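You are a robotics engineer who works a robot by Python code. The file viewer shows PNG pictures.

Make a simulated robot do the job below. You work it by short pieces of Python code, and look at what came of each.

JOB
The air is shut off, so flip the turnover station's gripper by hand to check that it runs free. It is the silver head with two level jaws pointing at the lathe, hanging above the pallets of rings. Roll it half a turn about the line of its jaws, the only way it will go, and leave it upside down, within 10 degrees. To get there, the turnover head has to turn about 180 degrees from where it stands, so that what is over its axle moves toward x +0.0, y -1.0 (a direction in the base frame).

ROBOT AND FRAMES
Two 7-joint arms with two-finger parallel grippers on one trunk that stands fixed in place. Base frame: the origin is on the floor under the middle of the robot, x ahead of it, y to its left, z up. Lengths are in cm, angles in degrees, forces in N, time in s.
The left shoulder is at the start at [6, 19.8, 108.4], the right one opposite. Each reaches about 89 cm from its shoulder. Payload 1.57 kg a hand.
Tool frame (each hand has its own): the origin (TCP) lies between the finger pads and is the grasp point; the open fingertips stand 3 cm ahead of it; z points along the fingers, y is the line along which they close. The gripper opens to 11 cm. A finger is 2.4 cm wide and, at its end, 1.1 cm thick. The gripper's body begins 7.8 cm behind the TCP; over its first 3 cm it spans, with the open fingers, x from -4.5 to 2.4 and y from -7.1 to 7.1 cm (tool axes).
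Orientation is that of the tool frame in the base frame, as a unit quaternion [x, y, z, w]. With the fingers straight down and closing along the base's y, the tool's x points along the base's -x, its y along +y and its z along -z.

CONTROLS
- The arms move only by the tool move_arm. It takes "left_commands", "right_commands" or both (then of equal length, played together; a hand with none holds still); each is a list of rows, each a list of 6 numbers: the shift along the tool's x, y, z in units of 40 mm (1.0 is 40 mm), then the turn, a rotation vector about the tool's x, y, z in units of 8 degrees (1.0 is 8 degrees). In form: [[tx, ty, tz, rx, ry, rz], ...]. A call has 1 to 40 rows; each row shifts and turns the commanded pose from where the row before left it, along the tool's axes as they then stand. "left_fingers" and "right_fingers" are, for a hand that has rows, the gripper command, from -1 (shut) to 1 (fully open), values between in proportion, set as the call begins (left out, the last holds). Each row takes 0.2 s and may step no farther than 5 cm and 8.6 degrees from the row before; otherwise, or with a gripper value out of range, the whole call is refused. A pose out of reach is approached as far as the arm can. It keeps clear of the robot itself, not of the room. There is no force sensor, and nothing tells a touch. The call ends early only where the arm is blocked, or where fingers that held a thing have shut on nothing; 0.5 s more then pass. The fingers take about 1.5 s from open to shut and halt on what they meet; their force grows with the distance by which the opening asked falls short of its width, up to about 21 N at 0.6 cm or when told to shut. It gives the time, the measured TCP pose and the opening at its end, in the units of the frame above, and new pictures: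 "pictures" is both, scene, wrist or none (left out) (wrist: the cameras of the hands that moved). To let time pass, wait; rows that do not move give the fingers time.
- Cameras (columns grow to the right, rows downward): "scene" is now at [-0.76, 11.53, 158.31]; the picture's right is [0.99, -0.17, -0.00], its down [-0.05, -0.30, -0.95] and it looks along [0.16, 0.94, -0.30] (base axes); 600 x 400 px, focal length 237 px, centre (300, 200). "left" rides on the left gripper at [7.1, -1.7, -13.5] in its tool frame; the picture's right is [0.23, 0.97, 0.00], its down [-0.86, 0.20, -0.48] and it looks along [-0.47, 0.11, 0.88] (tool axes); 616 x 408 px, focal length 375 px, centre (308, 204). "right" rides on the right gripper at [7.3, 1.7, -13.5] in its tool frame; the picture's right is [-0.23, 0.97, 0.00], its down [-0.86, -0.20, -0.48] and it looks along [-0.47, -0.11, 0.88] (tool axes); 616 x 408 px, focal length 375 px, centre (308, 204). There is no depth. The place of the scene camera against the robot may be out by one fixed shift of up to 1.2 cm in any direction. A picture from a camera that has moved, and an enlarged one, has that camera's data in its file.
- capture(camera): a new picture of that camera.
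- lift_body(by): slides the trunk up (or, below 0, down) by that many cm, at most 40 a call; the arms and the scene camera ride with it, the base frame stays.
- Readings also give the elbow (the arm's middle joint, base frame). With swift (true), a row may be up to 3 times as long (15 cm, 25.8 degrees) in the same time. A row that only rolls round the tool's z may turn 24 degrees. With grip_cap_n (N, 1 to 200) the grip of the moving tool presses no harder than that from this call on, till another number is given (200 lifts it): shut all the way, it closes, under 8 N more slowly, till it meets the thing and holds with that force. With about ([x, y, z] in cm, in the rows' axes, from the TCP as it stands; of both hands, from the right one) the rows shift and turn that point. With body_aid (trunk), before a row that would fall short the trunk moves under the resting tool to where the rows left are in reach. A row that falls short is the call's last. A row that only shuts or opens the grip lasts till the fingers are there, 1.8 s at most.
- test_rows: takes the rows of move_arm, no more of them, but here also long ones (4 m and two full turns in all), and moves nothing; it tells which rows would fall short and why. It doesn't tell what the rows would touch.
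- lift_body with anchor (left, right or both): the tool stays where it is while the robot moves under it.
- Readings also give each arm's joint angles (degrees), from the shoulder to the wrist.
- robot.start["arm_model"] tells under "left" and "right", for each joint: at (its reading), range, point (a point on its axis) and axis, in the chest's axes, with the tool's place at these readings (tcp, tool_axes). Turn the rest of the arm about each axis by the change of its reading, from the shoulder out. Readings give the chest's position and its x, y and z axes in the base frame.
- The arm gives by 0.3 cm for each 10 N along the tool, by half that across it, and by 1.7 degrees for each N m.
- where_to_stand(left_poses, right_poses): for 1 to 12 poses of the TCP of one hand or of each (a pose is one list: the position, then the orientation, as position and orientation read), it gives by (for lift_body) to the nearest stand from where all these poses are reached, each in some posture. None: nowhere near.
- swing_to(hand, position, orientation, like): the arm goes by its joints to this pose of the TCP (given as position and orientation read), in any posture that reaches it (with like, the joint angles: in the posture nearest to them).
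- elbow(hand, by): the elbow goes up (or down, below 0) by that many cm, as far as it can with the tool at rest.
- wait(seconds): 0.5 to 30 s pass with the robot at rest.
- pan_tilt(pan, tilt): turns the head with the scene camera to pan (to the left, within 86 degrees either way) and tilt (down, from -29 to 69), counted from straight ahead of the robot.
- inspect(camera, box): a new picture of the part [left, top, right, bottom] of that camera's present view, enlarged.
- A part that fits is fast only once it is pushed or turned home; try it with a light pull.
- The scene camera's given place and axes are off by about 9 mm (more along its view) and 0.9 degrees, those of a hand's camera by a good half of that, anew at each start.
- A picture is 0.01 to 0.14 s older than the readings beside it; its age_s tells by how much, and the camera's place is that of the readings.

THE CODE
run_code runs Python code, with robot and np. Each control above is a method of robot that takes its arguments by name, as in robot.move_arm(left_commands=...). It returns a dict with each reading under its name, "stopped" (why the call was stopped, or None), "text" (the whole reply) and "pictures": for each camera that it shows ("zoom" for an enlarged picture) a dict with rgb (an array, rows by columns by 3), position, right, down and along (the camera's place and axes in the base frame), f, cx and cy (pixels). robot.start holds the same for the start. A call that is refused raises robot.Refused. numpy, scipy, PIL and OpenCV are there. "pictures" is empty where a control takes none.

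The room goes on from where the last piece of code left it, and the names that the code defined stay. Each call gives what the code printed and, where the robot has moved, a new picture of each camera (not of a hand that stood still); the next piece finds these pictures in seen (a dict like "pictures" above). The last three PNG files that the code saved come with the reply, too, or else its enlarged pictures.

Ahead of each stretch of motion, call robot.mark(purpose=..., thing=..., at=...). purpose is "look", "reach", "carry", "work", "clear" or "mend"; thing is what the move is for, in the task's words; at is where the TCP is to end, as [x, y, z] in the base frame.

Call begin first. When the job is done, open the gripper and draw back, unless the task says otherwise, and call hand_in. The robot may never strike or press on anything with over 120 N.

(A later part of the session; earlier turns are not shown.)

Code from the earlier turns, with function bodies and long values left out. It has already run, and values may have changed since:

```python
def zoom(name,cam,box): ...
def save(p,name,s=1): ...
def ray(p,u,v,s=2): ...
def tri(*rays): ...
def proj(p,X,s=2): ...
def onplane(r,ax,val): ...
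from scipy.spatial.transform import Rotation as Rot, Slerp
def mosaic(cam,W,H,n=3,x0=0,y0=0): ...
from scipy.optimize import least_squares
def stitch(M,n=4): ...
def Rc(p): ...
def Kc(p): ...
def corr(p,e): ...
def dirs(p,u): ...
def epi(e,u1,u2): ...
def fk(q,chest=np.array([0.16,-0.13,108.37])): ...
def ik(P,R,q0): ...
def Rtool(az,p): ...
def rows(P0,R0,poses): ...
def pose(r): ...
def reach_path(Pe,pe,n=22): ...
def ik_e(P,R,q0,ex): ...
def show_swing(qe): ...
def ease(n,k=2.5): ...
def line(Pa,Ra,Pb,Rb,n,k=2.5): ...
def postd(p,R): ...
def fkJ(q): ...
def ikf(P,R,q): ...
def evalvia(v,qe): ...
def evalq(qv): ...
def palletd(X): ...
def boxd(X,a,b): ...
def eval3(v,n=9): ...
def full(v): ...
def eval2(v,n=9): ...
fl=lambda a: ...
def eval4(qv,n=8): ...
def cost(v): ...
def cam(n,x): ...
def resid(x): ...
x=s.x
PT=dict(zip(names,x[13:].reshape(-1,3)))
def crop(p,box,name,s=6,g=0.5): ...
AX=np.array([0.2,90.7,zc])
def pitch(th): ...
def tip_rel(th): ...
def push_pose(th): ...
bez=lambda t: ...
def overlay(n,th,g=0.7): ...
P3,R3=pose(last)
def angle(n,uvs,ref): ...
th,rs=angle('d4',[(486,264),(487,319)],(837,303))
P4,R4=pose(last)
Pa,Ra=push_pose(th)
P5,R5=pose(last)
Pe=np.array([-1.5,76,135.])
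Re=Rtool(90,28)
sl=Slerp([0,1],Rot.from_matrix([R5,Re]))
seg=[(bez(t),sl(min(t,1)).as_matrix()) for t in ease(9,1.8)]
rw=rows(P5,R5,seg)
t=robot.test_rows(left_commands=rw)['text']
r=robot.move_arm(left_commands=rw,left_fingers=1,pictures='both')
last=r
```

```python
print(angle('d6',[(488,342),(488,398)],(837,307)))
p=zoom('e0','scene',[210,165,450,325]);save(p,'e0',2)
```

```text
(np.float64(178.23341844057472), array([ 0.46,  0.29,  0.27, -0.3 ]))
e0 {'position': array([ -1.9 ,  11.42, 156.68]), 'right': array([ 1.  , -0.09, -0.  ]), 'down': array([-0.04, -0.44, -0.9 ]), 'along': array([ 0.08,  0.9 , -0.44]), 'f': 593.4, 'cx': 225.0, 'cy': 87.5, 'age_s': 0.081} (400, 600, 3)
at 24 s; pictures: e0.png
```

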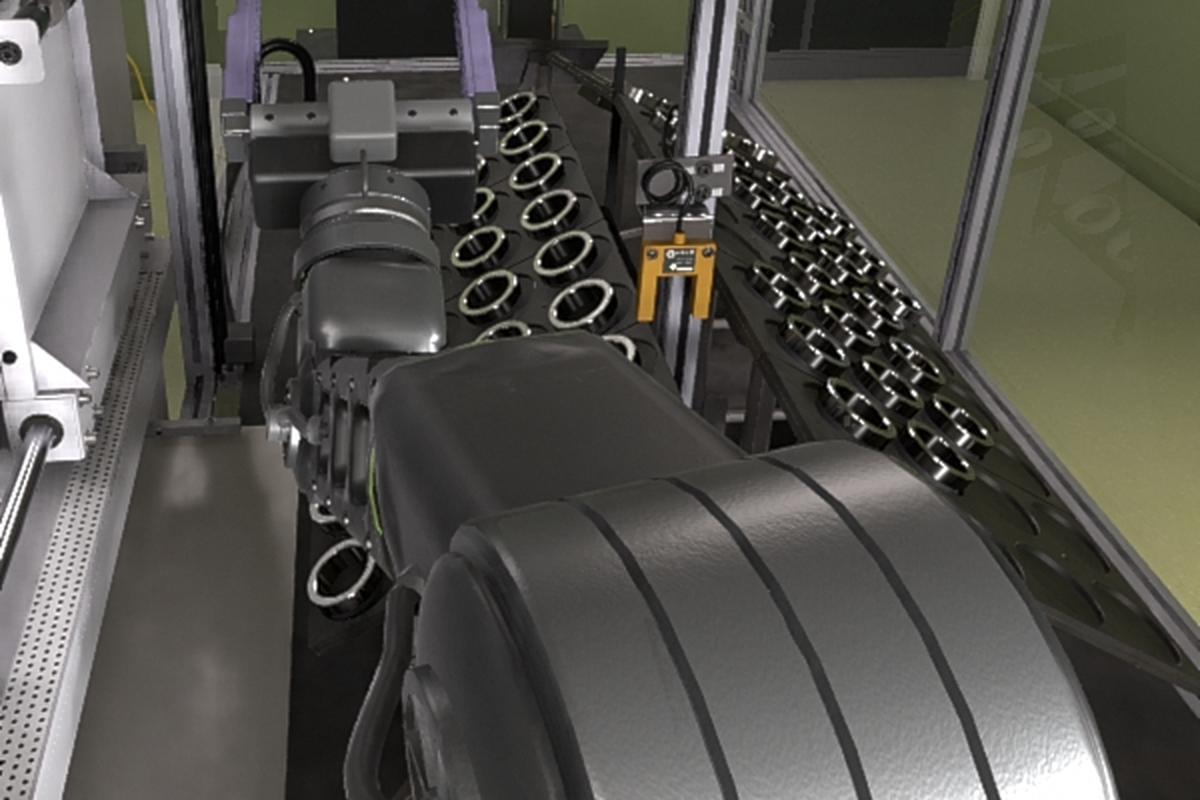

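Request:
hand_in()

```text
Handed in.
```

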